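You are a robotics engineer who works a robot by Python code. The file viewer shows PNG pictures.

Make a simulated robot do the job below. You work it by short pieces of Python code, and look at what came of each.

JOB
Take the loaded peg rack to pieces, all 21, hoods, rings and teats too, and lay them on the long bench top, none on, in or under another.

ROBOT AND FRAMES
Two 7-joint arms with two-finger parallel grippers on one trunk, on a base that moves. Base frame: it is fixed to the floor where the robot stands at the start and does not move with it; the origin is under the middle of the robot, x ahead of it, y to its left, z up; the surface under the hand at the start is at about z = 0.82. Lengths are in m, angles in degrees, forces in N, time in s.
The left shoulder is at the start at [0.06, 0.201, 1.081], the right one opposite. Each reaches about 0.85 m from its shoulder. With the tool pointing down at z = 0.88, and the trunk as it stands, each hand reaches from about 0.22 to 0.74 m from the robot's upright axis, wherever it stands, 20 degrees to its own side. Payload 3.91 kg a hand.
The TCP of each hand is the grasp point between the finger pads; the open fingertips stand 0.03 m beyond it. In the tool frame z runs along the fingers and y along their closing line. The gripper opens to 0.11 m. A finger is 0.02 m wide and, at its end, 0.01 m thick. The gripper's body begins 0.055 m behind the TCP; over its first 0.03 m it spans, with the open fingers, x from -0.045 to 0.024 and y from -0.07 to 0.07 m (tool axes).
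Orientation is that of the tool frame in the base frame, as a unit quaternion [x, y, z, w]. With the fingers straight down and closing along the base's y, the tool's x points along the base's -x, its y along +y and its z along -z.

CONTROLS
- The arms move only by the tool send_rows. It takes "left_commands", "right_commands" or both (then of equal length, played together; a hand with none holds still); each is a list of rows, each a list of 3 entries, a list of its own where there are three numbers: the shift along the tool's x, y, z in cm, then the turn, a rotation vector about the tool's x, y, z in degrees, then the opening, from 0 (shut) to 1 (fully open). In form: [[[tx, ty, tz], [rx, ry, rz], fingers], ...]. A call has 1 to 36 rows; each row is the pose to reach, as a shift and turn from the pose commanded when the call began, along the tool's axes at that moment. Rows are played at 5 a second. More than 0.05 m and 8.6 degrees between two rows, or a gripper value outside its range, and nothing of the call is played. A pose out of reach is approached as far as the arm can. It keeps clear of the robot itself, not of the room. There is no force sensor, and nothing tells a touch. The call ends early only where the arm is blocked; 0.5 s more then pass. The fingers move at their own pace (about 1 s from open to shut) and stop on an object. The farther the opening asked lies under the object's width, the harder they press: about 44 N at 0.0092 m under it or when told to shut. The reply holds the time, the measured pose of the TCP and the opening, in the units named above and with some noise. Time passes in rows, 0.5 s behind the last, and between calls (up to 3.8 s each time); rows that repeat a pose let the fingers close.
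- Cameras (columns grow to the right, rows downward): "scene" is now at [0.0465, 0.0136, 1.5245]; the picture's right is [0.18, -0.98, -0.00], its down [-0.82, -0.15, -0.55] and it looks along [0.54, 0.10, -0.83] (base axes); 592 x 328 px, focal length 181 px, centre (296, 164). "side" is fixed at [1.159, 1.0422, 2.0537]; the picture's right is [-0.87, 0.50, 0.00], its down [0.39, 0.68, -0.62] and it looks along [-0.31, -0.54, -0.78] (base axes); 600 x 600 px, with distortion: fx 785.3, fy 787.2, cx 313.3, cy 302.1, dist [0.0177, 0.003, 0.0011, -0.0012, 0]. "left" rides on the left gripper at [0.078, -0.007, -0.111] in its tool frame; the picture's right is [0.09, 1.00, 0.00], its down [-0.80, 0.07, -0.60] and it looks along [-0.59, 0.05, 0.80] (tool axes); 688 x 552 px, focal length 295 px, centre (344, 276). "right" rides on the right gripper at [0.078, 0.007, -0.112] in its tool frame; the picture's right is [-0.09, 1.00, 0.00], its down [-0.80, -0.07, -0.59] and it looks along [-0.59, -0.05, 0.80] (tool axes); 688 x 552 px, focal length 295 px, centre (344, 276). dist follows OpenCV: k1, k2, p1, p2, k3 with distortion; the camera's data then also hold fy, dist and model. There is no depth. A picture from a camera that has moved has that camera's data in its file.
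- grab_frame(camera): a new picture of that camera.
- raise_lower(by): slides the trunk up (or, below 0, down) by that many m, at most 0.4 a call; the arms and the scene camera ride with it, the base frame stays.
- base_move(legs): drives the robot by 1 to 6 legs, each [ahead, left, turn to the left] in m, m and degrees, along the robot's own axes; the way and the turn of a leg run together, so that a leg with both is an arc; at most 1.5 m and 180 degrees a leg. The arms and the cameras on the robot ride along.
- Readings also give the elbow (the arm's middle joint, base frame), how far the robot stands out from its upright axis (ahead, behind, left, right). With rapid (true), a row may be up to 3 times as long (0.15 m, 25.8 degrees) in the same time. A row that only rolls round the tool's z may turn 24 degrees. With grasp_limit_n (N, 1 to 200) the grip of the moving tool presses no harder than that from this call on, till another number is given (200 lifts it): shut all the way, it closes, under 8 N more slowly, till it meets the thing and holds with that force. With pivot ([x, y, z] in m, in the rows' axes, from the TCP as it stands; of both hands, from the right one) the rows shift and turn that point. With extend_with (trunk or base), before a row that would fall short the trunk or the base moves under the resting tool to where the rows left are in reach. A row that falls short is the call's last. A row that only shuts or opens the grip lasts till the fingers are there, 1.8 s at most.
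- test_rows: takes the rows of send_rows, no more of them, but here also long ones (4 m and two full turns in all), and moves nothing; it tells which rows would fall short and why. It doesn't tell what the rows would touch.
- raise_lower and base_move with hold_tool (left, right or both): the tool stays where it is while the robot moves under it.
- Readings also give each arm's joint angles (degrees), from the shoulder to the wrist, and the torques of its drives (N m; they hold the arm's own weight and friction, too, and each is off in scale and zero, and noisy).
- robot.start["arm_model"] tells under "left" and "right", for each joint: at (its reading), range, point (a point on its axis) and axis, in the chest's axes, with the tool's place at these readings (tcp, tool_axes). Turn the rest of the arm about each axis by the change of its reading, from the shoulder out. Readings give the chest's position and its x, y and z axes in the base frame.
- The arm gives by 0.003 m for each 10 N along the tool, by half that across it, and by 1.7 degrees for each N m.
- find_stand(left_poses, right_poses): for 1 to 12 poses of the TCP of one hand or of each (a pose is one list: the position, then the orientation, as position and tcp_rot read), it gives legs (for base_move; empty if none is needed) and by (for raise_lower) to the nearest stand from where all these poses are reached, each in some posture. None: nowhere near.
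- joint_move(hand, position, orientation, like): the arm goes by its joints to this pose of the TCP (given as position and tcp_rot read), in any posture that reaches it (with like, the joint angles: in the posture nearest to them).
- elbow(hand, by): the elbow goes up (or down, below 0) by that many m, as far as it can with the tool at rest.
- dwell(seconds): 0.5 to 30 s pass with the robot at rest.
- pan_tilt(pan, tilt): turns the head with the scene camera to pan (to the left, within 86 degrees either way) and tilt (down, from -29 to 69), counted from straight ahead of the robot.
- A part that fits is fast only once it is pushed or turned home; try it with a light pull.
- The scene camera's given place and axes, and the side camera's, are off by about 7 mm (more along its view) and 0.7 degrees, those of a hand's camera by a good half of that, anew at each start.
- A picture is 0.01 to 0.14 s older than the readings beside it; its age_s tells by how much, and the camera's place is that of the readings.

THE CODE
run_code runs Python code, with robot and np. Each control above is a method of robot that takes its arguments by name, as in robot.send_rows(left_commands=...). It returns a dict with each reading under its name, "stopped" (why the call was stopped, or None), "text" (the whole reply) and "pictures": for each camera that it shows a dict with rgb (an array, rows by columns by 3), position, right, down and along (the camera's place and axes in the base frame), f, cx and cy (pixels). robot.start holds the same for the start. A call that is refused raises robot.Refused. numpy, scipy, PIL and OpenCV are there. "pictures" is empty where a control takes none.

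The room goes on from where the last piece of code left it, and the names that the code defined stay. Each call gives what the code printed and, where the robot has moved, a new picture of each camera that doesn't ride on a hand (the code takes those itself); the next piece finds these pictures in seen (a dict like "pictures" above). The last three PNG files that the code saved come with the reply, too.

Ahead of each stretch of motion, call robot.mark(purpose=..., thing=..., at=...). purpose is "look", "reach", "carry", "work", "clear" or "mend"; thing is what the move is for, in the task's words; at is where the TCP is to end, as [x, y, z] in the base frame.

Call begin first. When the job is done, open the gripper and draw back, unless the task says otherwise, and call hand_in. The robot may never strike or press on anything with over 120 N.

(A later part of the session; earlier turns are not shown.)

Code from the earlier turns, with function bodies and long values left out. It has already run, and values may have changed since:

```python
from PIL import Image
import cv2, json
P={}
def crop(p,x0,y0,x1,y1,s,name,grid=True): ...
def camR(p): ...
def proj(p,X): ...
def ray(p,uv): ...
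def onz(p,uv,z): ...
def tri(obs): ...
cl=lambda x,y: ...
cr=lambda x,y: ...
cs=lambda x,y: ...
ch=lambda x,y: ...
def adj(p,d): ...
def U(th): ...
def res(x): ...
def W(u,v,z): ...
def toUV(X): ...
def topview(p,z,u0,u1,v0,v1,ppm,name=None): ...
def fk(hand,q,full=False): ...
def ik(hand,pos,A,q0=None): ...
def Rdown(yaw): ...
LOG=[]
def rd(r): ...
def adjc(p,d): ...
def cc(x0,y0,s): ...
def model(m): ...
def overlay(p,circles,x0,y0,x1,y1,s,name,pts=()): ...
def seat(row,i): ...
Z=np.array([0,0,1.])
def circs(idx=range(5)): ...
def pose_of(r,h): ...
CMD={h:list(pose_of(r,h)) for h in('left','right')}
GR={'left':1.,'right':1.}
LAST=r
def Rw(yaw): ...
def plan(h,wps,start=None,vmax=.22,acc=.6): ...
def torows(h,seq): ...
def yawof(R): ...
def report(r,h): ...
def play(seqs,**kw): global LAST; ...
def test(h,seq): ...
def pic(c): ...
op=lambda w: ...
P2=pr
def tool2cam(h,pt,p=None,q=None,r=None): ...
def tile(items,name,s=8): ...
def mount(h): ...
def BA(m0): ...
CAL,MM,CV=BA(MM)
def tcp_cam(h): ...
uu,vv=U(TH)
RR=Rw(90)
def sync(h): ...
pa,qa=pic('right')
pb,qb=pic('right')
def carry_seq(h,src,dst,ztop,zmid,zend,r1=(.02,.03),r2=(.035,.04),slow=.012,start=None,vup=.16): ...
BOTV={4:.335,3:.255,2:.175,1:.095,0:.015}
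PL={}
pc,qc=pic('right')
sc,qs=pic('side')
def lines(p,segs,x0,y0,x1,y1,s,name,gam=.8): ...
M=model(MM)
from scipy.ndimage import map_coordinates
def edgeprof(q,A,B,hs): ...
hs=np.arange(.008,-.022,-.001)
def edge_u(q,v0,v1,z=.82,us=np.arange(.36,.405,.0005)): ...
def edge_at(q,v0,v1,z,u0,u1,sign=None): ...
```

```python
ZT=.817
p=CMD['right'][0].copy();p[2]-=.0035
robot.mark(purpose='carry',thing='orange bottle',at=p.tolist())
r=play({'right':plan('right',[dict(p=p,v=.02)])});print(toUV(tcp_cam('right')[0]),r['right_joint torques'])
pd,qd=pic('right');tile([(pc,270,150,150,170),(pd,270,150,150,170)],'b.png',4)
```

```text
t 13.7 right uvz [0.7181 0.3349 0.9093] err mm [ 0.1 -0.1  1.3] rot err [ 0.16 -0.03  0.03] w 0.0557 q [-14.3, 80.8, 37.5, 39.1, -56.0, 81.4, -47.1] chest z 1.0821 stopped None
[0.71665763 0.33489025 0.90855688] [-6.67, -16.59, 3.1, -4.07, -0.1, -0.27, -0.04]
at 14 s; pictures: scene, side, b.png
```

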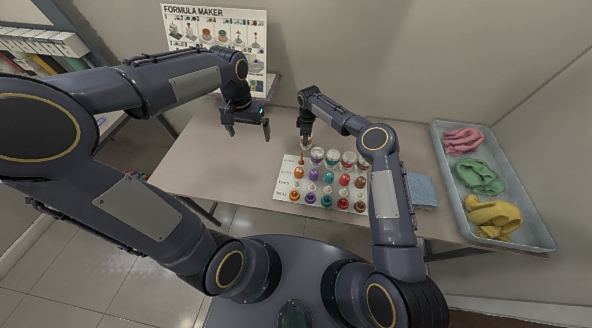

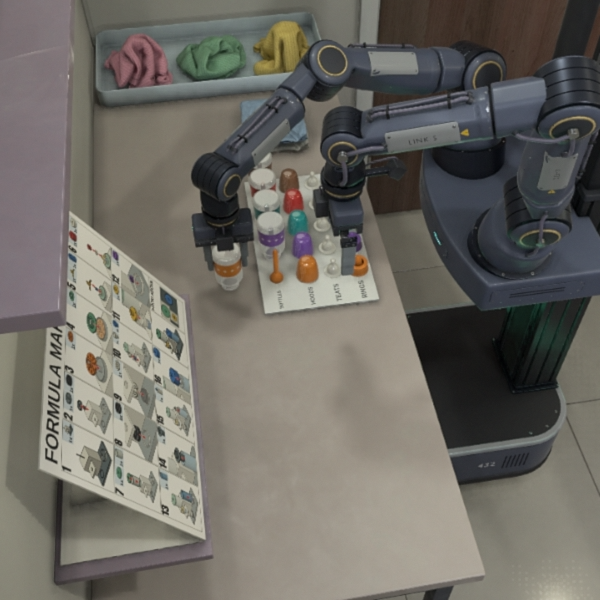

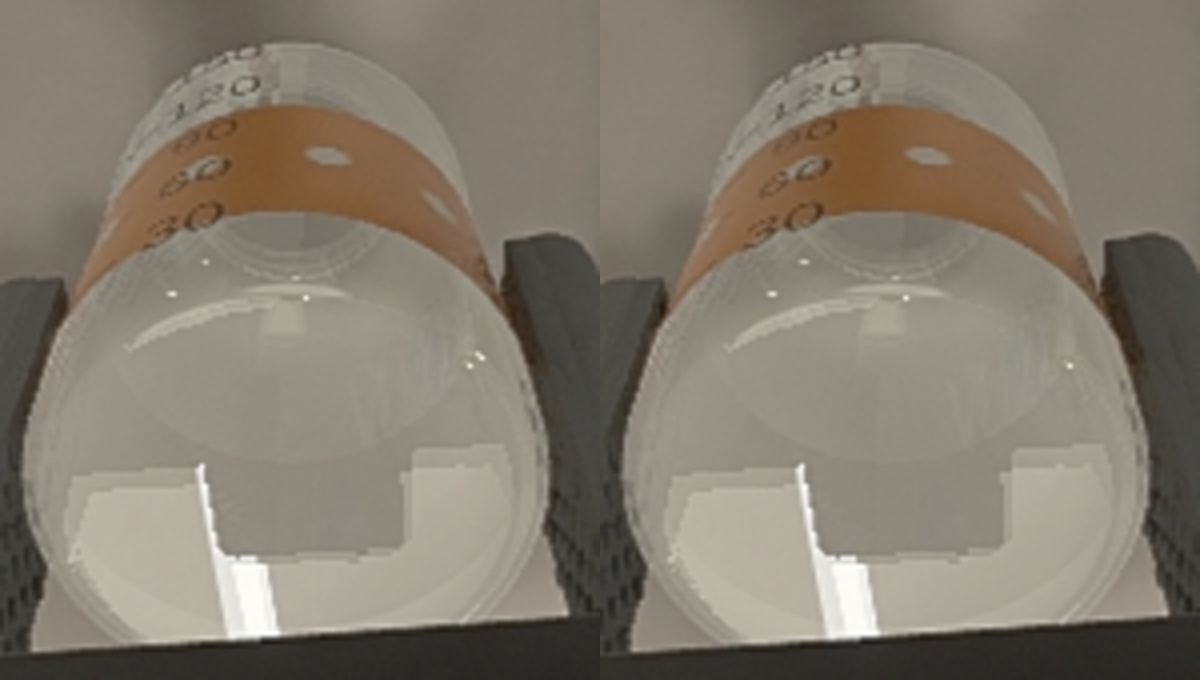

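```python
COL=['brown','red','teal','purple','orange']
def release(h,w,thing):
    robot.mark(purpose='clear',thing=thing,at=CMD[h][0].tolist())
    return play({h:[(CMD[h][0],CMD[h][1],op(w))]})
def trim(h,r,k=.35):
    d=(pose_of(r,h)[0]+tcp_cam(h)[0])/2-CMD[h][0];CMD[h][0]=CMD[h][0]+k*d
def bottle(i):
    h='right';b=seat('bot',i);g=np.array([*b[:2],.917]);p0=CMD[h][0];name=COL[i]+' bottle'
    seq=plan(h,[dict(p=[*p0[:2],.988],r=(.022,.035),v=.16),dict(p=[*b[:2],.988],r=(.035,.022)),dict(p=g,v=.13)]);seq.append((g,RR,0.))
    robot.mark(purpose='reach',thing=name,at=g.tolist())
    r=play({h:seq});w=r[h+'_gripper_width']
    assert .052<w<.059,w
    pg,qg=pic(h)
    dst=W(.718,BOTV[i],.917-.0097)
    robot.mark(purpose='carry',thing=name,at=dst.tolist())
    r=play({h:carry_seq(h,g,dst,1.03,1.02,dst[2])});print(r[h+'_joint torques'])
    assert abs(r[h+'_gripper_width']-w)<.002
    PL[name]=dst;return qg
PL['orange bottle']=CMD['right'][0].copy()
release('right',.078,'orange bottle')
qg=bottle(3)
overlay(qg,circs([2,3]),100,0,688,340,2,'a.png');pe,qe=pic('right');crop(pe,100,0,688,340,2,'b.png')
```

```text
t 14.7 right uvz [0.7172 0.3344 0.9079] err mm [-0.8 -0.6 -0.1] rot err [0.   0.   0.03] w 0.0776 q [-14.3, 80.9, 37.5, 38.9, -56.0, 81.4, -47.2] chest z 1.0821 stopped None
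t 19.9 right uvz [0.6204 0.2745 0.9179] err mm [-1.7 -0.   0.9] rot err [-0.07  0.09 -0.04] w 0.0557 q [-2.7, 62.8, 38.4, 79.1, -56.5, 70.0, -31.5] chest z 1.0798 stopped None
t 22.7 right uvz [0.7193 0.2541 0.9085] err mm [ 1.3 -0.9  1.2] rot err [-0.03 -0.16 -0.04] w 0.0555 q [-4.0, 73.0, 37.2, 52.4, -56.3, 77.2, -48.5] chest z 1.0813 stopped None
[-5.4, -14.1, 3.31, -3.07, -0.15, -0.42, -0.01]
at 23 s; pictures: scene, side, a.png, b.png
```

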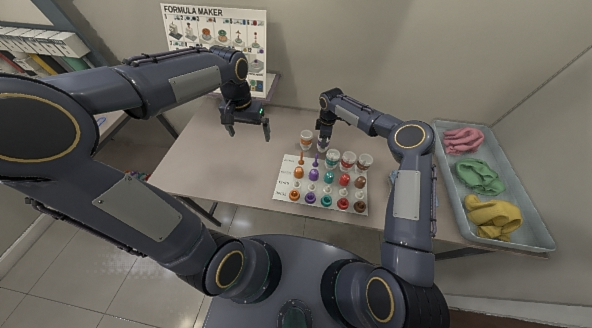

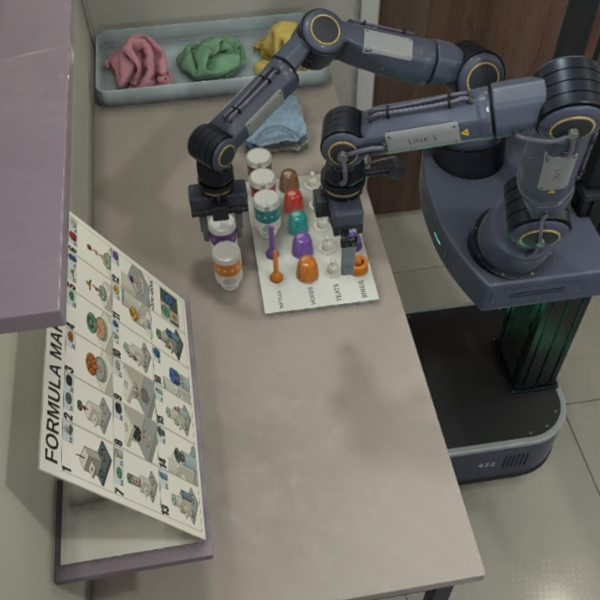

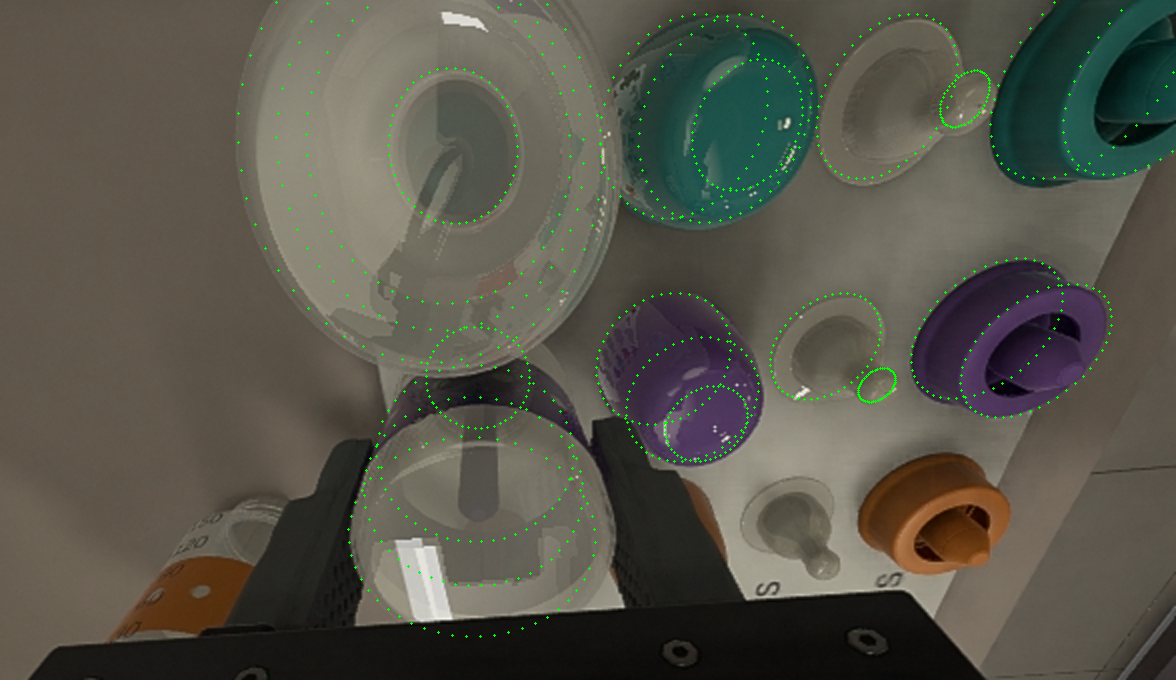

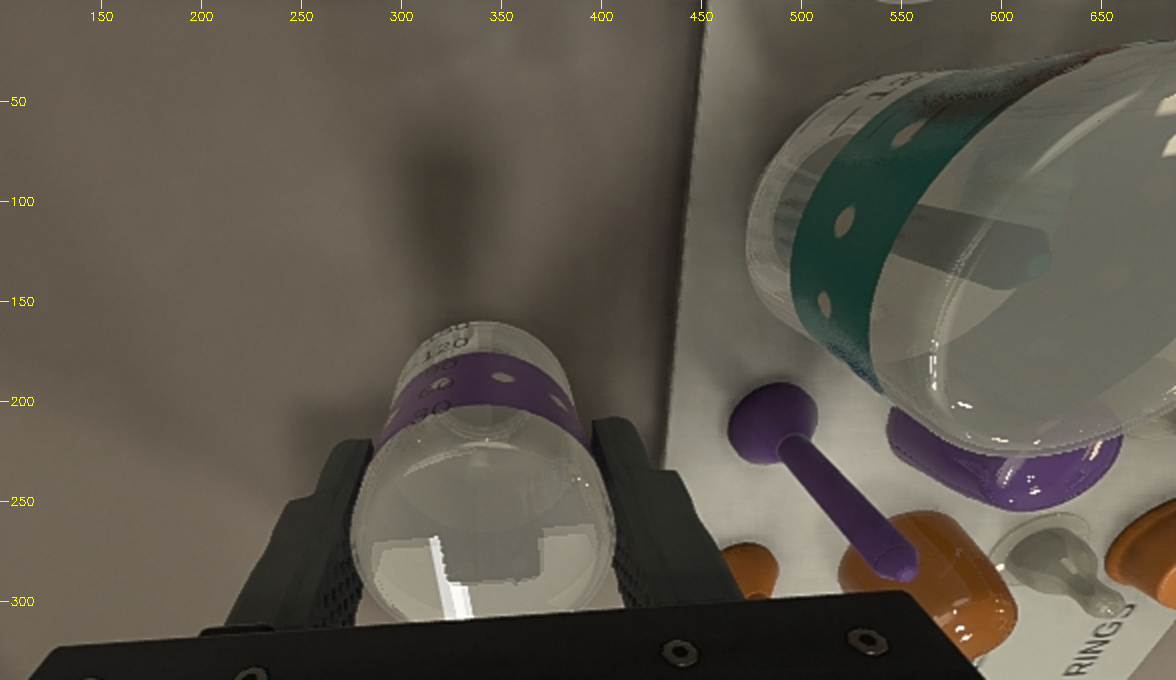

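```python
prev='purple bottle'
for i in (2,1,0):
    release('right',.078,prev);qg=bottle(i);prev=COL[i]+' bottle'
    pe,qe=pic('right');crop(pe,100,0,688,340,1,f'b{i}.png',False)
```

```text
t 23.5 right uvz [0.719  0.2543 0.9056] err mm [ 1.  -0.7 -1.7] rot err [-0.09 -0.07 -0.13] w 0.0778 q [-3.9, 73.1, 37.1, 52.8, -56.4, 76.9, -48.3] chest z 1.0811 stopped None
t 27.9 right uvz [0.6207 0.209  0.9145] err mm [-1.4  0.6 -2.5] rot err [ 0.    0.   -0.13] w 0.0556 q [5.9, 57.7, 38.5, 85.6, -57.0, 67.3, -35.9] chest z 1.0812 stopped None
t 30.9 right uvz [0.7185 0.1746 0.9064] err mm [ 0.5 -0.4 -0.9] rot err [-0.07  0.09 -0.13] w 0.0553 q [5.1, 67.2, 37.1, 59.9, -56.2, 74.9, -53.0] chest z 1.0814 stopped None
[-5.98, -14.39, 3.88, -3.96, -0.25, -0.35, -0.02]
t 31.9 right uvz [0.7181 0.1745 0.9049] err mm [ 0.1 -0.5 -2.4] rot err [-0.07  0.09 -0.13] w 0.0774 q [5.1, 67.3, 37.0, 60.0, -56.3, 74.8, -52.9] chest z 1.0812 stopped None
t 36.3 right uvz [0.6216 0.1425 0.9159] err mm [-0.5  0.3 -1.1] rot err [-0.12 -0.22  0.28] w 0.0554 q [14.2, 52.7, 38.7, 89.6, -56.6, 65.4, -42.8] chest z 1.0809 stopped None
t 39.2 right uvz [0.7186 0.0938 0.9088] err mm [ 0.6 -1.2  1.5] rot err [ 0.07 -0.09  0.19] w 0.0554 q [13.9, 62.7, 37.4, 63.6, -55.9, 73.5, -60.3] chest z 1.0809 stopped None
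[-5.45, -15.61, 4.4, -3.99, -0.19, -0.11, -0.03]
t 40.2 right uvz [0.7182 0.0927 0.9061] err mm [ 0.2 -2.3 -1.2] rot err [ 0.07 -0.09  0.19] w 0.0773 q [13.9, 62.8, 37.3, 63.6, -55.9, 73.5, -60.3] chest z 1.0809 stopped None
t 44.3 right uvz [0.6209 0.0742 0.9172] err mm [-1.2 -1.8  0.2] rot err [0.25 0.04 0.28] w 0.0554 q [23.4, 49.4, 40.3, 90.9, -56.4, 65.3, -50.8] chest z 1.0805 stopped None
t 47.2 right uvz [0.7185 0.015  0.9069] err mm [ 0.5 -0.  -0.4] rot err [0.09 0.07 0.28] w 0.0552 q [22.0, 60.5, 38.6, 62.8, -56.0, 74.0, -68.7] chest z 1.0799 stopped None
[-5.41, -14.4, 4.19, -3.09, -0.14, -0.22, 0.09]
at 47 s; pictures: scene, side, b2.png, b1.png, b0.png
```

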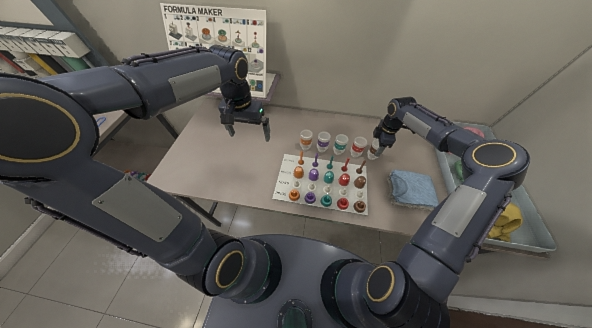

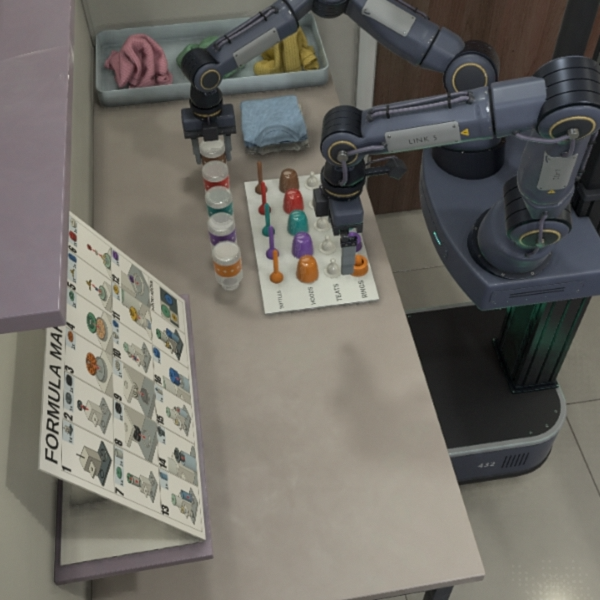

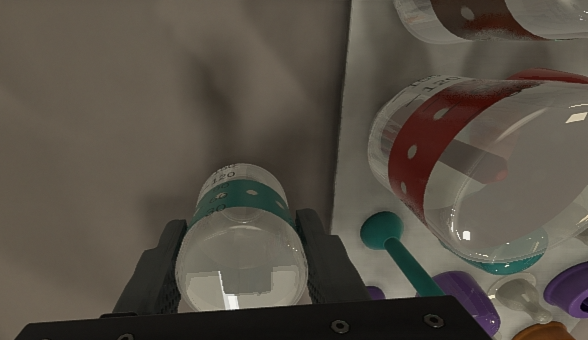

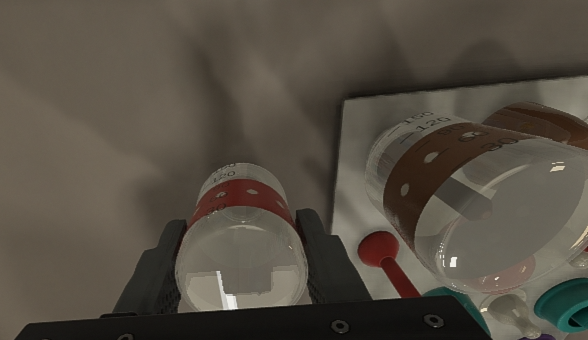

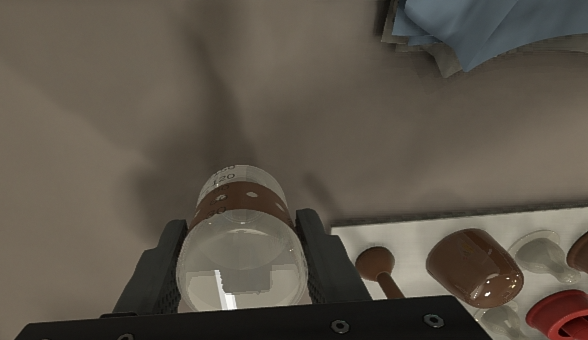

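```python
h='right';p0=CMD[h][0];park=W(.58,-.17,1.05)
seq=[(p0,RR,op(.078))]+plan(h,[dict(p=[*p0[:2],1.01],r=(.035,.06),v=.16,g=op(.078)),dict(p=park)])
test(h,seq)
robot.mark(purpose='clear',thing='brown bottle',at=park.tolist())
play({h:seq})
h='left';RL=Rw(-45)
ps=[pose_of(LAST,h)[0],tcp_cam(h)[0]]+[np.array(eval([l for l in t.split('\n') if l.startswith('left_position')][0].split(':')[1])) for t in LOG[-4:-1]]
print(np.round(toUV(np.array(ps)),4));CMD[h]=[np.mean(ps,0),pose_of(LAST,h)[1]]
h4=seat('hood',4)
seq=plan(h,[dict(p=[*h4[:2],.985],R=RL,r=(.06,.035),g=op(.064)),dict(p=[*h4[:2],.925],v=.16)]);test(h,seq)
robot.mark(purpose='reach',thing='orange hood',at=[*map(float,h4[:2]),.869])
r=play({h:seq})
pl,ql=pic('left');P3=pl
PROF=dict(ring=[(0,.0225),(.021,.0195)],teat=[(.001,.0175),(.0335,.005)],hood=[(0,.0225),(.035,.019),(.047,.011)])
overlay(ql,circs([2,3,4]),100,0,688,340,2,'a.png',[M['FL'],M['NL'],M['bp4'],M['bp3']])
```

```text
12 rows; every row is in reach
t 51.4 right uvz [ 0.5799 -0.1714  1.0453] err mm [-0.1 -1.4 -4.7] rot err [ 0.16 -0.03  0.12] w 0.0776 q [52.1, 30.6, 47.6, 78.2, -42.6, 79.5, -91.7] chest z 1.0805 stopped None
[[0.525  0.4985 1.1075]
 [0.5254 0.4984 1.1077]
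 [0.5248 0.4989 1.1067]
 [0.5251 0.499  1.1074]
 [0.5249 0.499  1.1076]]
10 rows; every row is in reach
t 54.2 left uvz [0.5564 0.3408 0.9259] err mm [-2.3  0.1  0.9] rot err [ 0.03 -0.16 -0.11] w 0.0639 q [-15.2, 41.5, 5.5, 101.6, -31.1, 48.3, -2.4] chest z 1.0811 stopped None
at 54 s; pictures: scene, side, a.png
```

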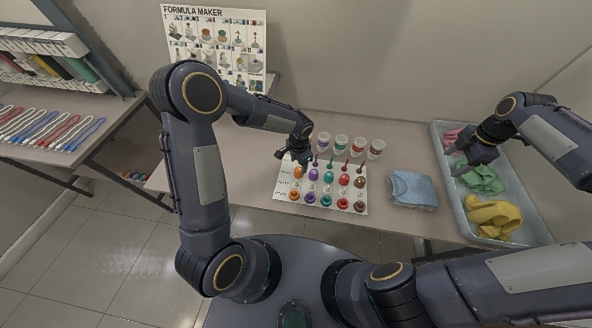

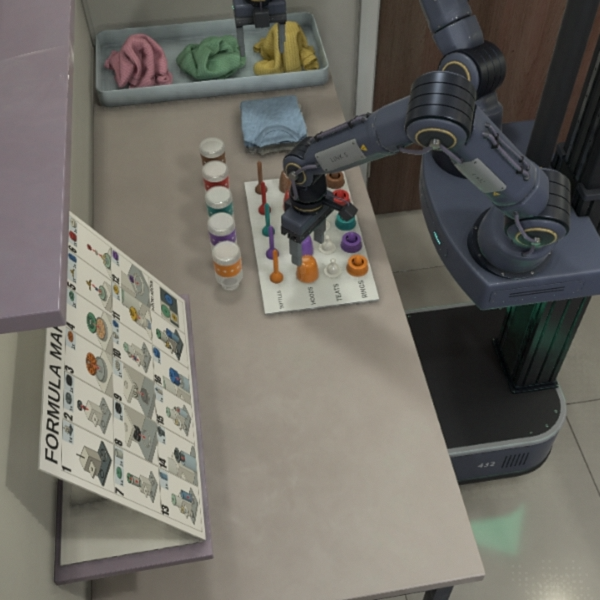

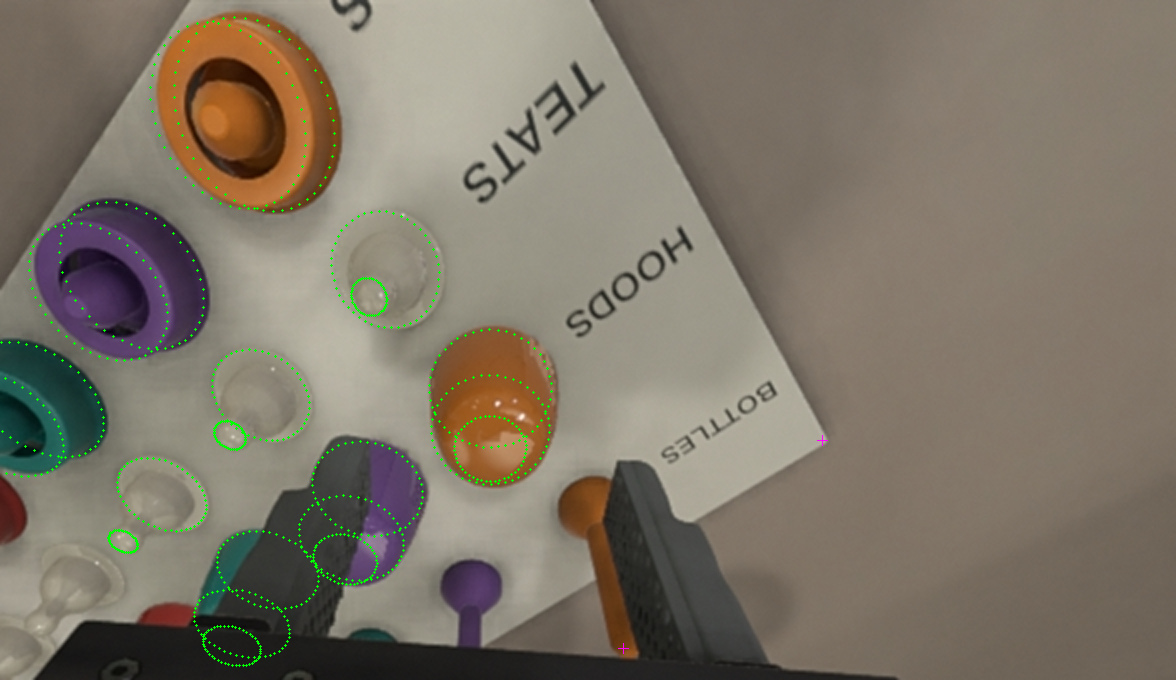

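```python
h='left';print(toUV(tcp_cam(h)[0]-CMD[h][0])*1e3);trim(h,r,.5)
ZH=.869;g=np.array([*h4[:2],ZH])
seq=plan(h,[dict(p=g,R=RL,v=.12)]);seq.append((g,RL,0.))
r=play({h:seq},grasp_limit_n=12);print(toUV(tcp_cam(h)[0]-g)*1e3,r[h+'_joint torques'])
pa,qa=pic(h)
robot.mark(purpose='work',thing='orange hood, pull off its peg',at=[*map(float,h4[:2]),ZH+.015])
r=play({h:plan(h,[dict(p=g+.015*Z,v=.04)])});print(toUV(tcp_cam(h)[0]-CMD[h][0])*1e3,r[h+'_joint torques'])
pb,qb=pic(h)
overlay(qa,circs([2,3,4]),0,0,588,340,2,'a.png',[M['FL'],M['NL']]);overlay(qb,circs([2,3,4]),0,0,588,340,2,'b.png',[M['FL'],M['NL']])
```

```text
[-1.70011652  1.60115648  1.94575991]
t 57.6 left uvz [0.5584 0.3411 0.8684] err mm [-0.3  0.4 -0.6] rot err [ 0.06  0.1  -0.11] w 0.0438 q [-14.5, 49.1, 2.8, 101.3, -33.8, 40.9, -0.6] chest z 1.0811 stopped None
[-0.15821104  0.942726   -0.16483096] [-5.45, -11.22, 2.73, -5.3, -0.08, -0.04, 0.09]
t 58.5 left uvz [0.5582 0.3393 0.8829] err mm [-0.4 -1.3 -1.1] rot err [ 0.06  0.1  -0.11] w 0.0438 q [-14.7, 47.1, 3.5, 101.5, -33.0, 42.7, -1.1] chest z 1.0811 stopped None
[-0.20922385 -1.1363484  -1.01523414] [-5.84, -11.41, 2.95, -5.22, -0.04, 0.03, 0.1]
at 59 s; pictures: scene, side, a.png, b.png
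```

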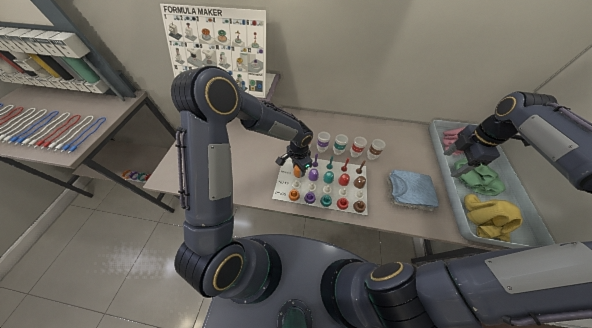

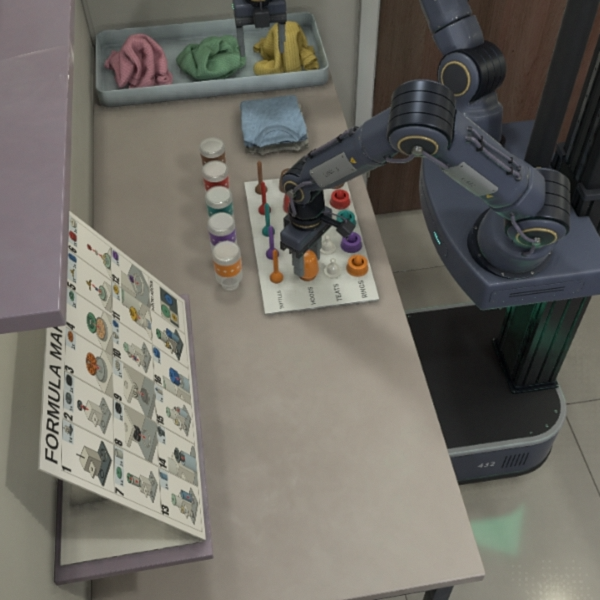

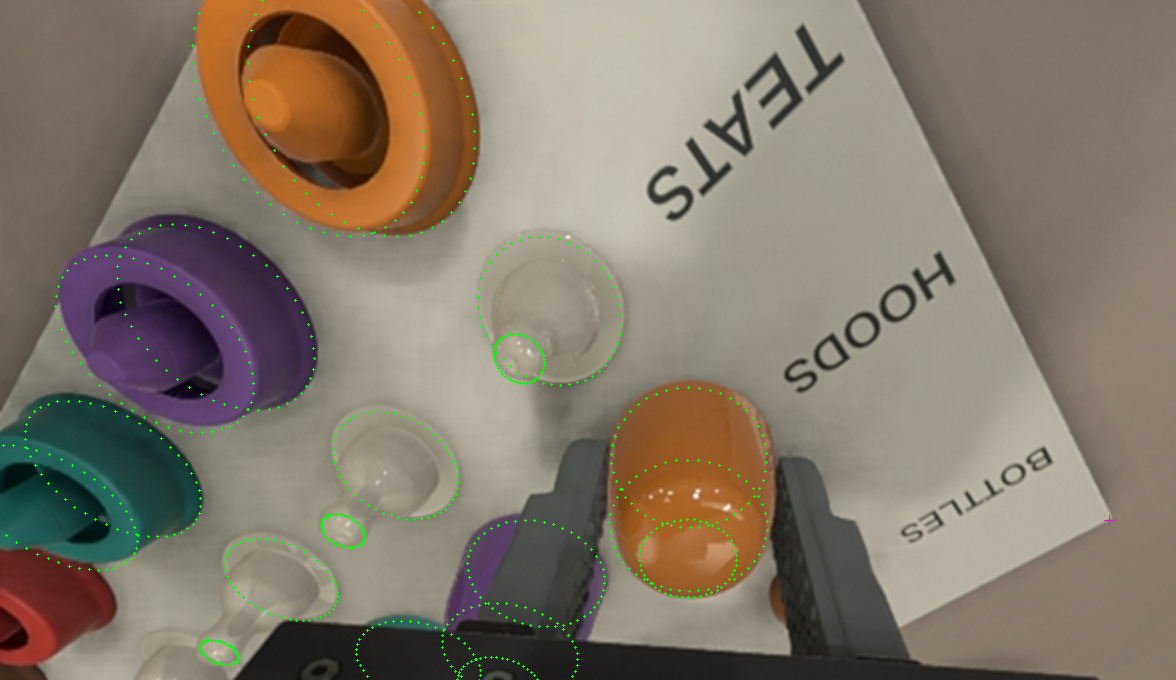

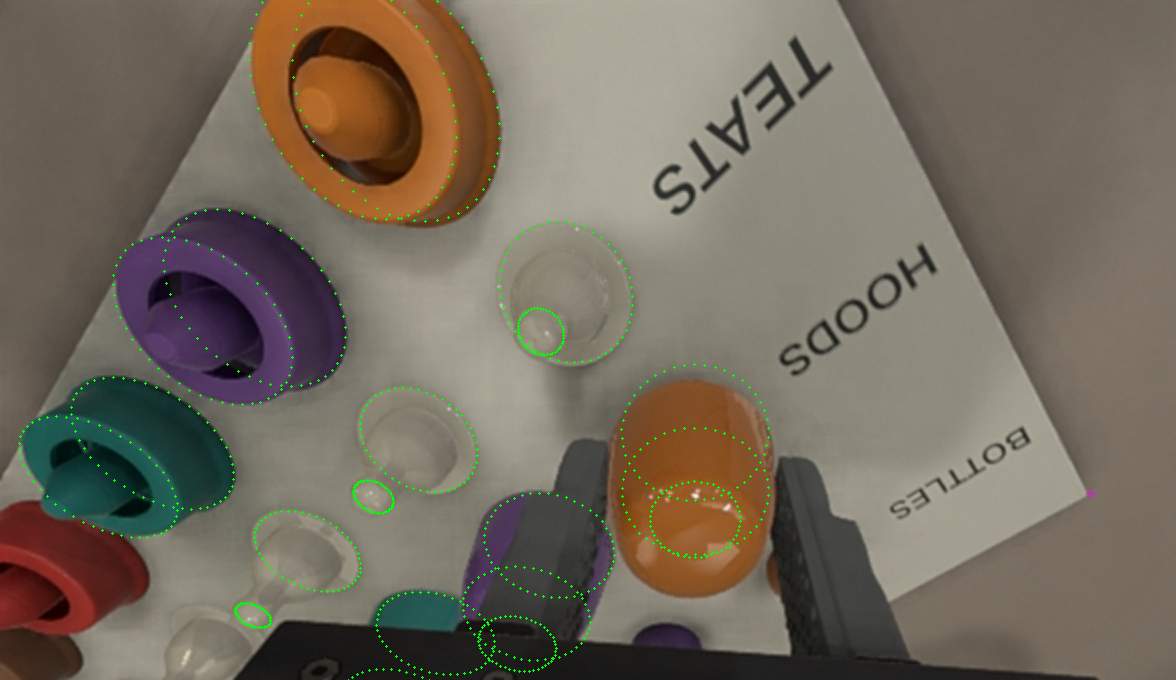

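```python
ZP=MM[2]
SHAPE=dict(hood=[(.023,.036),(.018,.048)],teat=[(.0178,.003),(.013,.02),(.006,.039)],ring=[(.023,.004),(.021,.022)],bot=[(.028,.103)])
PEG=dict(hood=[(.019,.02),(.012,.044)],teat=[(.011,.02)],ring=[(.010,.036)],bot=[(.015,.018),(.005,.087)])
NAME=dict(hood='hood',teat='teat',ring='ring',bot='bottle')
def nm_(k,i): return COL[i]+' '+NAME[k] if k!='teat' else 'teat of the %s column'%COL[i]
def obstacles(skip=()):
    O=[]
    for k in SHAPE:
        for i in range(5):
            n=nm_(k,i);s=seat(k,i)
            if n not in skip:
                c,z=(PL[n],ZT) if n in PL else (s,ZP)
                O+=[(n,c[0],c[1],r,z+hh) for r,hh in SHAPE[k]]
            if 'peg '+n not in skip: O+=[('peg '+n,s[0],s[1],r,ZP+hh) for r,hh in PEG[k]]
    return O
def box(xs,ys,zs): return np.array(np.meshgrid(xs,ys,zs)).reshape(3,-1).T
def handpts(w):
    L=np.linspace;p=[box(L(-.045,.024,10),L(-.07,.07,20),[-.055]),box(L(.05,.11,5),L(-.03,.03,5),[-.09])]
    for s in(1,-1): p+=[box(L(-.01,.01,5),s*(w/2+L(0,.01,3)),[.03]),box(L(-.011,.011,5),s*(w/2+L(0,.017,4)),[.012]),box(L(-.013,.013,5),s*(w/2+L(0,.022,4)),[-.02])]
    return np.vstack(p)
def clearance(h,seq,w,skip=(),held=None,start=None):
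    O=obstacles(skip);A=np.array([o[1:] for o in O]);hp=handpts(w)
    if held:
        t=np.linspace(0,2*np.pi,16);hp=np.vstack([hp]+[np.c_[held[0]*f*np.cos(t),held[0]*f*np.sin(t),0*t+held[1]] for f in(1,.5)])
    pp=CMD[h][0] if start is None else start;best=(9,None,None)
    for j,(p,R,g) in enumerate(seq):
        for f in(.25,.5,.75,1):
            X=pp+(p-pp)*f+hp@R.T
            dr=np.hypot(X[:,None,0]-A[:,0],X[:,None,1]-A[:,1])-A[:,2];dz=X[:,None,2]-A[:,3]
            d=np.where((dr>0)&(dz>0),np.hypot(dr,dz),np.maximum(dr,dz)).min(0);k=d.argmin()
            if d[k]<best[0]: best=(round(d[k]*1e3,1)/1e3,O[k][0],j)
        pp=p
    return best
VDST=[.485,.555,.625,.695,.765];UDST=dict(hood=.60,teat=.53,ring=.46)
def carry_l(g,dst,lift,start=None):
    return plan('left',[dict(p=[*g[:2],g[2]+lift+.03],r=(.03,.06),v=.16),dict(p=[*dst[:2],g[2]+lift+.005],r=(.09,.04),v=.24),dict(p=dst+.01*Z,v=.15),dict(p=dst,v=.035)],start=start)
for i in range(5):
    gi=np.array([*seat('hood',i)[:2],ZH]);d=W(UDST['hood'],VDST[i],ZH-.0092)
    s=carry_l(gi,d,.056,start=(gi,RL,0));sk=[nm_('hood',j) for j in range(i,5)]+['peg '+nm_('hood',i)]
    print(i,len(s),clearance('left',s,.044,sk,(.0225,.043),gi))
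n=nm_('hood',4);dst=W(UDST['hood'],VDST[4],ZH-.0092)
seq=carry_l(g,dst,.056);test(h,seq)
for p,R,_ in seq: print(np.round(toUV(p),3))
robot.mark(purpose='carry',thing=n,at=dst.tolist())
r=play({h:seq});print(toUV(tcp_cam(h)[0]-CMD[h][0])*1e3,r[h+'_joint torques']);PL[n]=dst
pc,qc=pic(h);crop(pc,0,0,688,340,2,'a.png')
```

```text
0 17 (np.float64(0.0036), 'peg orange bottle', 8)
1 17 (np.float64(0.0104), 'peg orange bottle', 7)
2 17 (np.float64(0.0132), 'teat of the teal column', 0)
3 17 (np.float64(0.0132), 'teat of the purple column', 0)
4 17 (np.float64(0.0132), 'teat of the orange column', 0)
17 rows; every row is in reach
[0.559 0.341 0.895]
[0.559 0.341 0.923]
[0.56  0.352 0.945]
[0.563 0.384 0.952]
[0.567 0.429 0.95 ]
[0.572 0.474 0.947]
[0.576 0.519 0.944]
[0.58  0.565 0.942]
[0.585 0.61  0.939]
[0.589 0.655 0.936]
[0.594 0.699 0.933]
[0.597 0.731 0.926]
[0.599 0.756 0.912]
[0.6   0.765 0.888]
[0.6   0.765 0.872]
[0.6   0.765 0.865]
[0.6   0.765 0.86 ]
t 62.8 left uvz [0.6019 0.7645 0.8624] err mm [ 1.9 -0.5  2.6] rot err [ 0.03 -0.16 -0.11] w 0.0438 q [34.3, 45.8, 2.1, 72.3, -23.1, 52.7, -65.7] chest z 1.0821 stopped None
[2.27872364 0.8709008  2.21810983] [-5.86, -15.22, 2.23, -6.28, -0.15, -0.11, 0.19]
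at 63 s; pictures: scene, side, a.png
```

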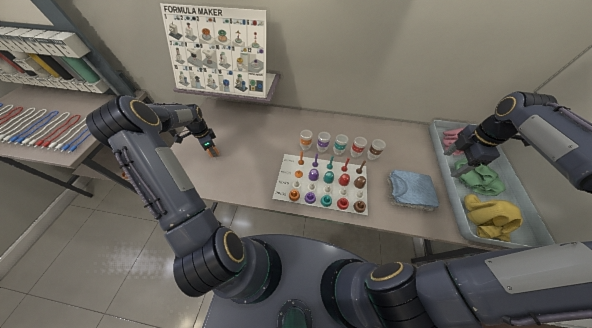

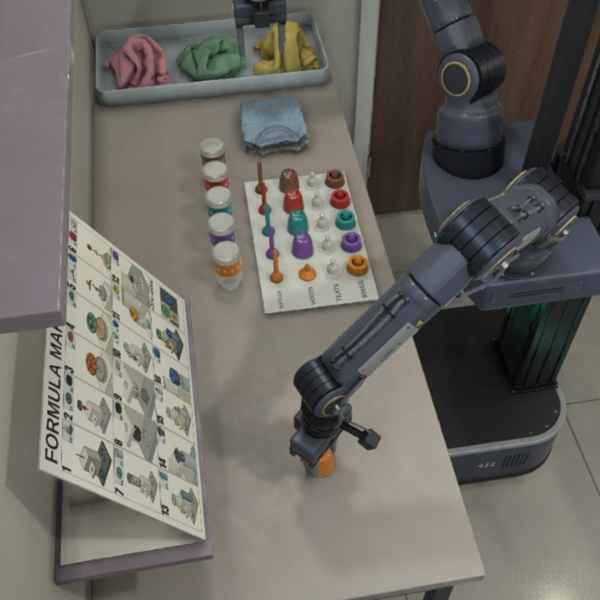

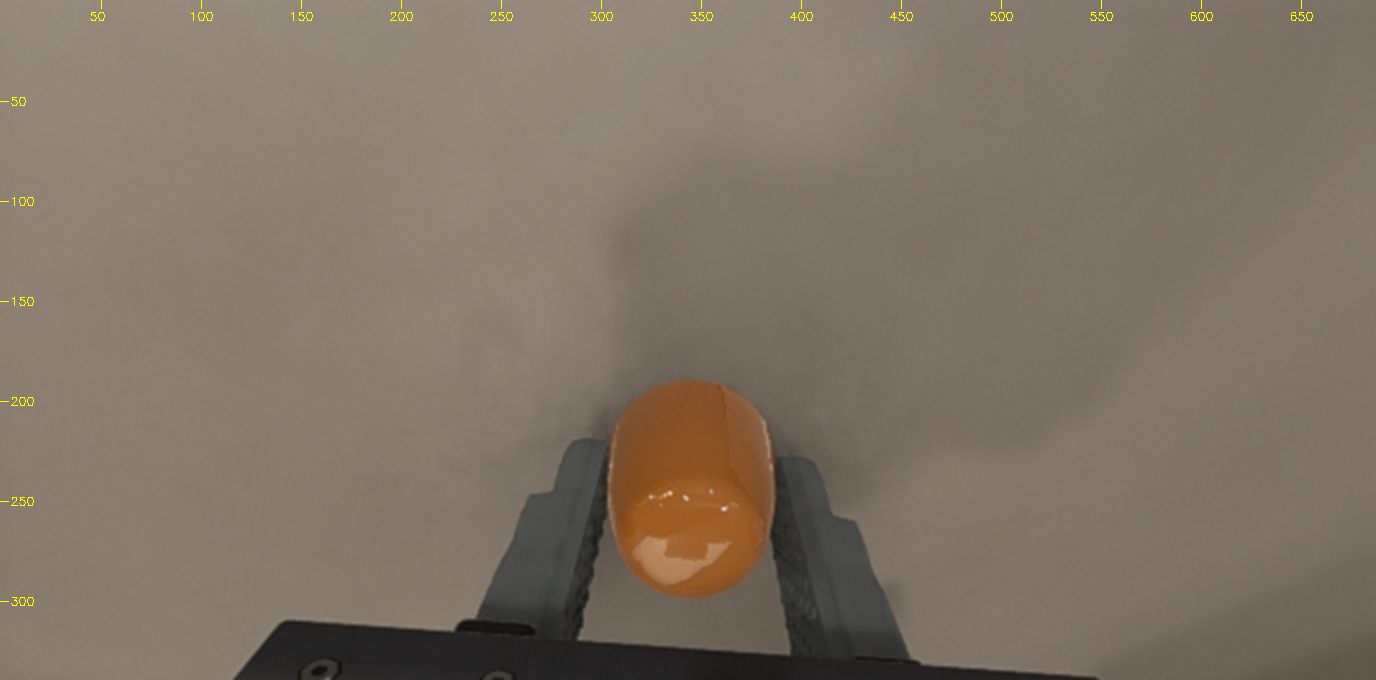

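```python
h='left';p=CMD[h][0]-.0018*Z
robot.mark(purpose='clear',thing=n,at=p.tolist())
r=play({h:[(p,RL,0.),(p,RL,op(.062))]})
def reach_l(g,z1,z2,w,start=None):
    p0=CMD['left'][0] if start is None else start[0]
    return plan('left',[dict(p=[*p0[:2],z1],r=(.03,.06),v=.18),dict(p=[*g[:2],z2],r=(.07,.03),v=.24,g=op(w)),dict(p=g+.012*Z,v=.14),dict(p=g,v=.05)],start=start)
def move_part(k,i,zg,wopen,wexp,held,lift,zc,drop=.0105,stop_after_grip=False):
    h='left';n=nm_(k,i);g=np.array([*seat(k,i)[:2],zg]);wmax=max(wopen,GR[h]*.11)
    for z in np.arange(zc,zc+.06,.005):
        seq=reach_l(g,z,z,wopen);c=clearance(h,seq[3:-3],wmax,start=seq[2][0])
        if c[0]>=.007: break
    print(n,'reach z',round(z,3),len(seq),c,clearance(h,seq,wopen));assert c[0]>=.005
    robot.mark(purpose='reach',thing=n,at=g.tolist())
    r=play({h:seq+[(g,RL,0.)]});w=r[h+'_gripper_width'];pg,qg=pic(h);GP[n]=qg
    assert wexp[0]<w<wexp[1],w
    if stop_after_grip: return
    put_part(k,i,g,held,lift,drop,w)
def put_part(k,i,g,held,lift,drop,w):
    h='left';n=nm_(k,i);dst=W(UDST[k],VDST[i],g[2]-drop)
    for l in np.arange(lift,lift+.05,.005):
        seq=carry_l(g,dst,l);c=clearance(h,seq,w,[n,'peg '+n],held)
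        if c[0]>=.009: break
    print(n,'lift',round(l,3),len(seq),c);assert c[0]>=.006
    robot.mark(purpose='carry',thing=n,at=dst.tolist())
    r=play({h:seq});print('   torques',r[h+'_joint torques']);PL[n]=dst;DP[n]=pic(h)[1]
    assert abs(r[h+'_gripper_width']-w)<.003
GP={};DP={}
sd,qs=pic('side');overlay(qs,[(seat('hood',4),.019),(seat('hood',4)+.03*Z,.003),(seat('hood',4)+.04*Z,.003)],280,230,380,300,10,'c.png')
move_part('hood',3,ZH,.062,(.041,.047),(.0225,.043),.05,.95)
overlay(GP[nm_('hood',3)],circs([1,2,3,4]),0,0,688,340,2,'a.png');crop(DP[nm_('hood',3)],0,0,688,340,2,'b.png')
```

```text
t 63.7 left uvz [0.601  0.7645 0.8592] err mm [ 1.  -0.5  1.2] rot err [ 0.03 -0.16 -0.11] w 0.0617 q [34.3, 46.1, 2.1, 72.2, -23.1, 52.5, -65.6] chest z 1.0821 stopped None
purple hood reach z 0.95 19 (np.float64(0.013300000000000001), 'purple hood', 12) (np.float64(0.008), 'orange hood', 0)
t 69.8 left uvz [0.5585 0.2736 0.8683] err mm [-0.1 -0.9 -0.7] rot err [ 0.19  0.29 -0.18] w 0.0439 q [-21.6, 54.3, 4.1, 95.6, -32.0, 43.6, 5.1] chest z 1.0795 stopped None
purple hood lift 0.05 17 (np.float64(0.0132), 'teat of the purple column', 0)
t 73.4 left uvz [0.6001 0.6952 0.8594] err mm [0.1 0.2 0.9] rot err [ 0.12  0.19 -0.18] w 0.0439 q [28.5, 43.4, 2.8, 82.5, -27.1, 48.3, -54.7] chest z 1.0813 stopped None
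   torques [-5.01, -12.63, 2.42, -5.98, -0.09, -0.14, 0.15]
at 73 s; pictures: scene, side, c.png, a.png, b.png
```

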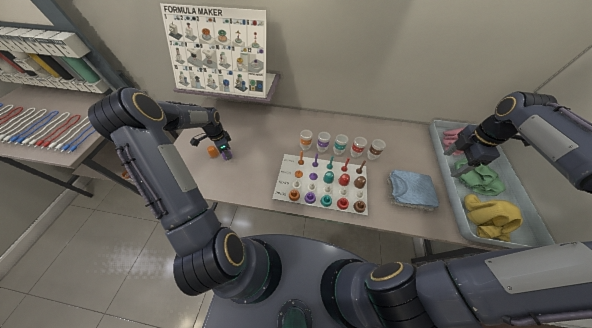

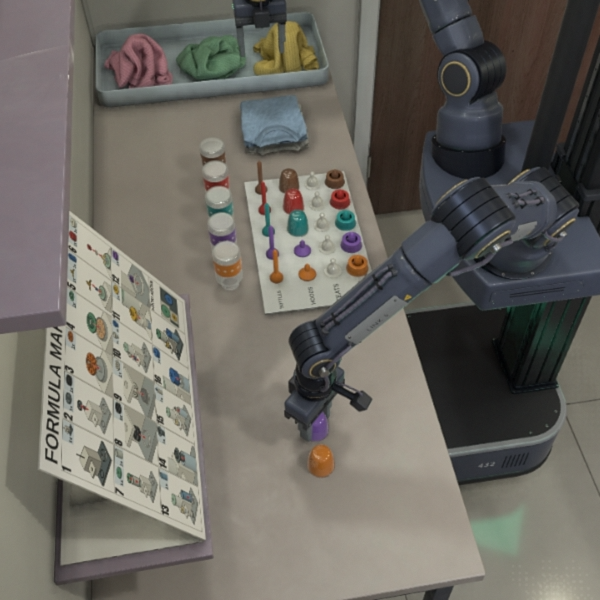

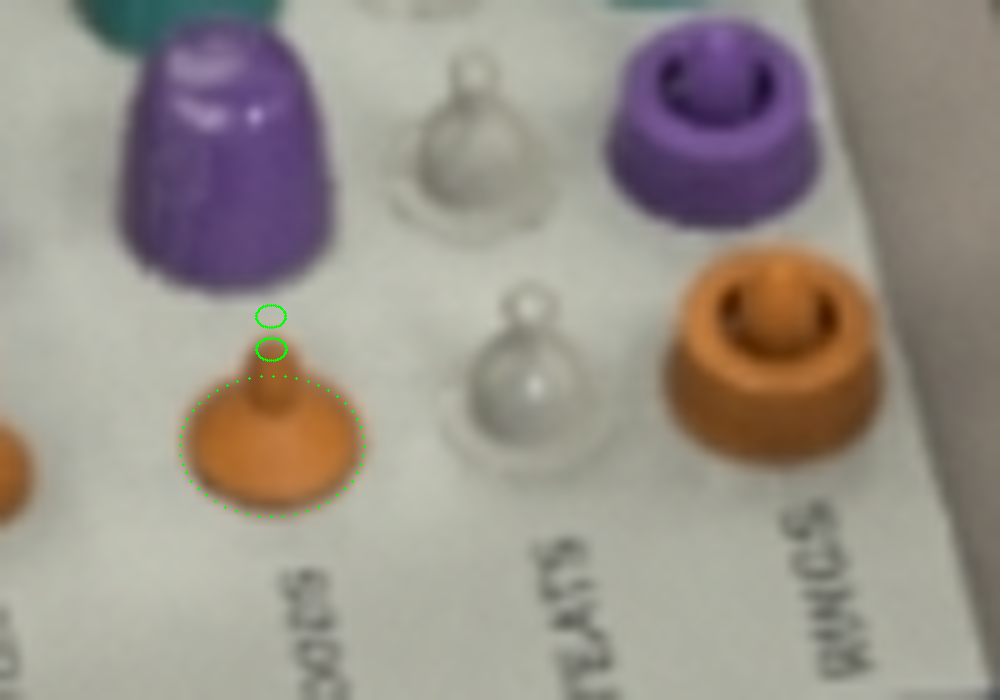

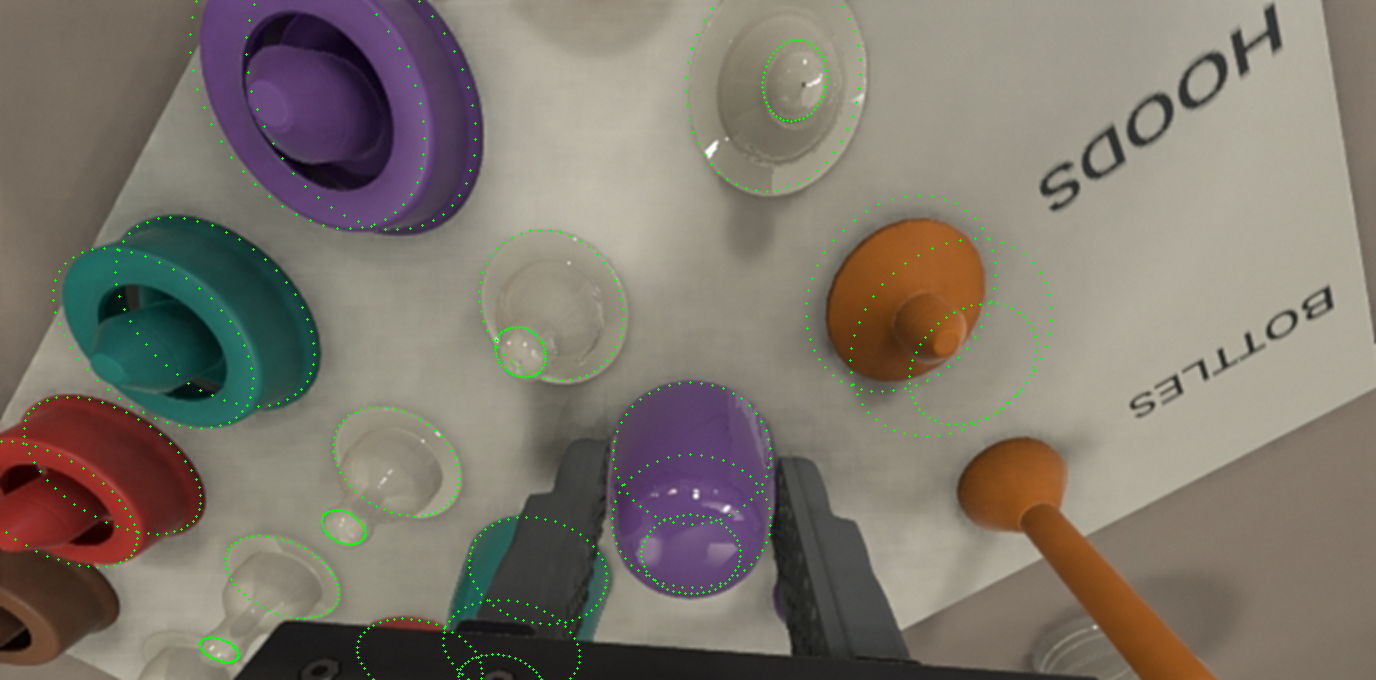

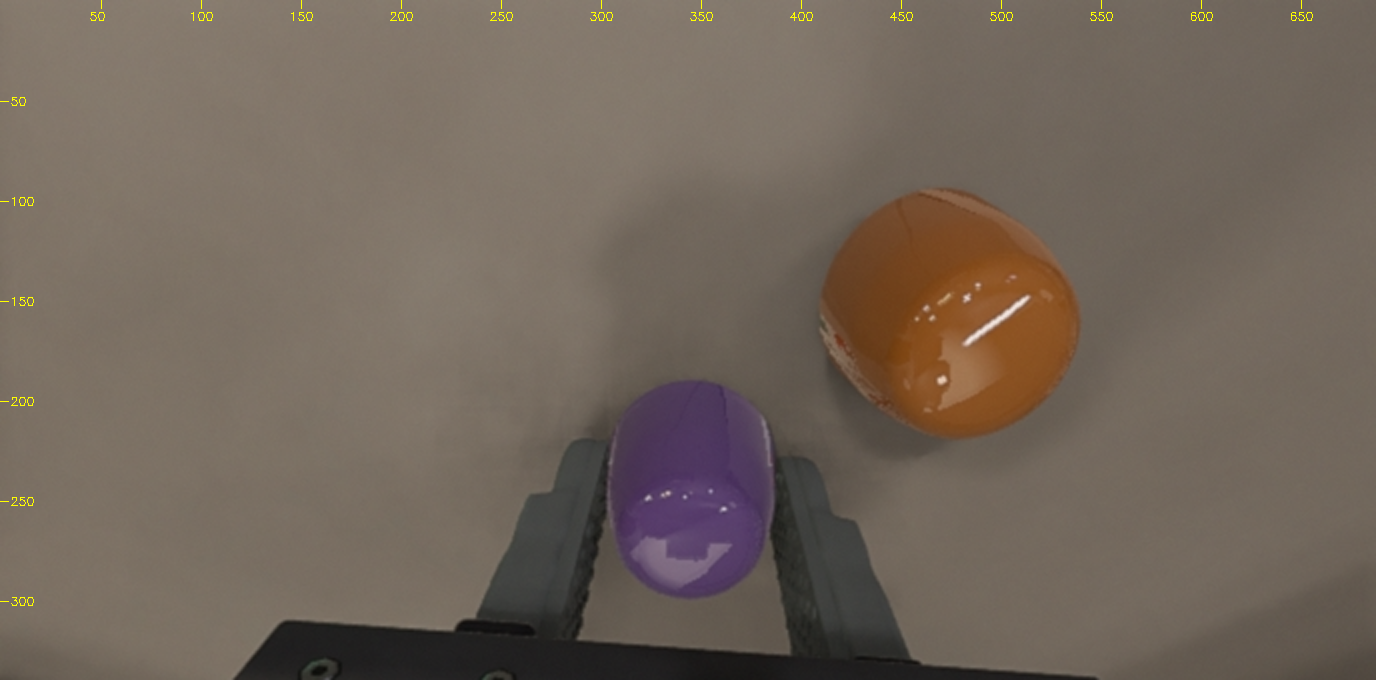

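```python
PEG['hood']=[(.019,.008),(.012,.016),(.006,.033)]
prev=nm_('hood',3)
for i in (2,1,0):
    release('left',.062,prev);move_part('hood',i,ZH,.062,(.041,.047),(.0225,.043),.045,.94);prev=nm_('hood',i)
overlay(GP[nm_('hood',0)],circs([0,1]),0,0,688,340,2,'a.png');crop(DP[nm_('hood',0)],0,0,688,340,2,'b.png')
q=GP[nm_('hood',2)];crop(q,70,190,250,340,7,'c.png')
```

```text
t 74.2 left uvz [0.601  0.6945 0.8589] err mm [ 1.  -0.5  0.4] rot err [ 0.06  0.1  -0.18] w 0.062 q [28.5, 43.4, 2.8, 82.6, -27.1, 48.0, -54.6] chest z 1.0812 stopped None
teal hood reach z 0.94 18 (np.float64(0.013), 'peg orange bottle', 8) (np.float64(0.008), 'purple hood', 0)
t 80.7 left uvz [0.5593 0.2071 0.8677] err mm [ 0.7 -1.2 -1.3] rot err [ 0.    0.   -0.27] w 0.044 q [-27.7, 60.4, 5.8, 87.5, -31.0, 47.5, 10.0] chest z 1.0823 stopped None
teal hood lift 0.045 16 (np.float64(0.0132), 'teat of the teal column', 0)
t 84.3 left uvz [0.6006 0.6259 0.86  ] err mm [0.6 0.9 1.5] rot err [ 0.    0.   -0.27] w 0.044 q [21.6, 42.5, 3.0, 89.6, -30.4, 45.0, -43.5] chest z 1.0814 stopped None
   torques [-4.74, -11.54, 2.41, -4.15, -0.06, -0.18, 0.08]
t 85.1 left uvz [0.6009 0.6259 0.8581] err mm [ 0.9  0.9 -0.4] rot err [ 0.    0.   -0.27] w 0.0619 q [21.6, 42.7, 3.0, 89.7, -30.5, 44.8, -43.4] chest z 1.0812 stopped None
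red hood reach z 0.94 18 (np.float64(0.0072), 'peg orange bottle', 6) (np.float64(0.0072), 'peg orange bottle', 9)
t 90.8 left uvz [0.5583 0.1408 0.8697] err mm [-0.3 -1.4  0.7] rot err [ 0.23 -0.28 -0.27] w 0.0436 q [-33.3, 66.6, 7.6, 77.4, -29.6, 52.7, 13.4] chest z 1.0808 stopped None
red hood lift 0.045 16 (np.float64(0.0099), 'peg orange bottle', 6)
t 94.4 left uvz [0.6005 0.5555 0.8628] err mm [0.5 0.5 4.3] rot err [ 0.03 -0.16 -0.27] w 0.0436 q [13.6, 43.1, 3.2, 94.4, -33.0, 43.2, -32.1] chest z 1.0803 stopped None
   torques [-4.87, -10.41, 2.01, -4.72, -0.24, -0.53, 0.19]
t 95.2 left uvz [0.601  0.5547 0.8595] err mm [ 1.  -0.3  1. ] rot err [ 0.19 -0.12 -0.27] w 0.0615 q [13.6, 43.4, 3.1, 94.5, -33.1, 42.9, -31.9] chest z 1.0806 stopped None
brown hood reach z 0.95 18 (np.float64(0.0070999999999999995), 'peg orange bottle', 5) (np.float64(0.0070999999999999995), 'peg orange bottle', 8)
t 101.0 left uvz [0.5552 0.0766 0.8684] err mm [-3.5  0.5 -0.6] rot err [ 0.23 -0.28 -0.27] w 0.0439 q [-38.4, 74.3, 9.3, 64.2, -28.1, 59.2, 15.0] chest z 1.0801 stopped None
brown hood lift 0.07 18 (np.float64(0.0099), 'peg orange bottle', 9)
t 104.9 left uvz [0.5986 0.4861 0.8608] err mm [-1.4  1.1  2.3] rot err [ 0.1  -0.06 -0.11] w 0.0439 q [5.9, 45.4, 4.2, 96.5, -35.4, 42.7, -20.9] chest z 1.0803 stopped None
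   torques [-5.53, -9.46, 2.77, -4.21, 0.04, -0.21, 0.13]
at 105 s; pictures: scene, side, a.png, b.png, c.png
```

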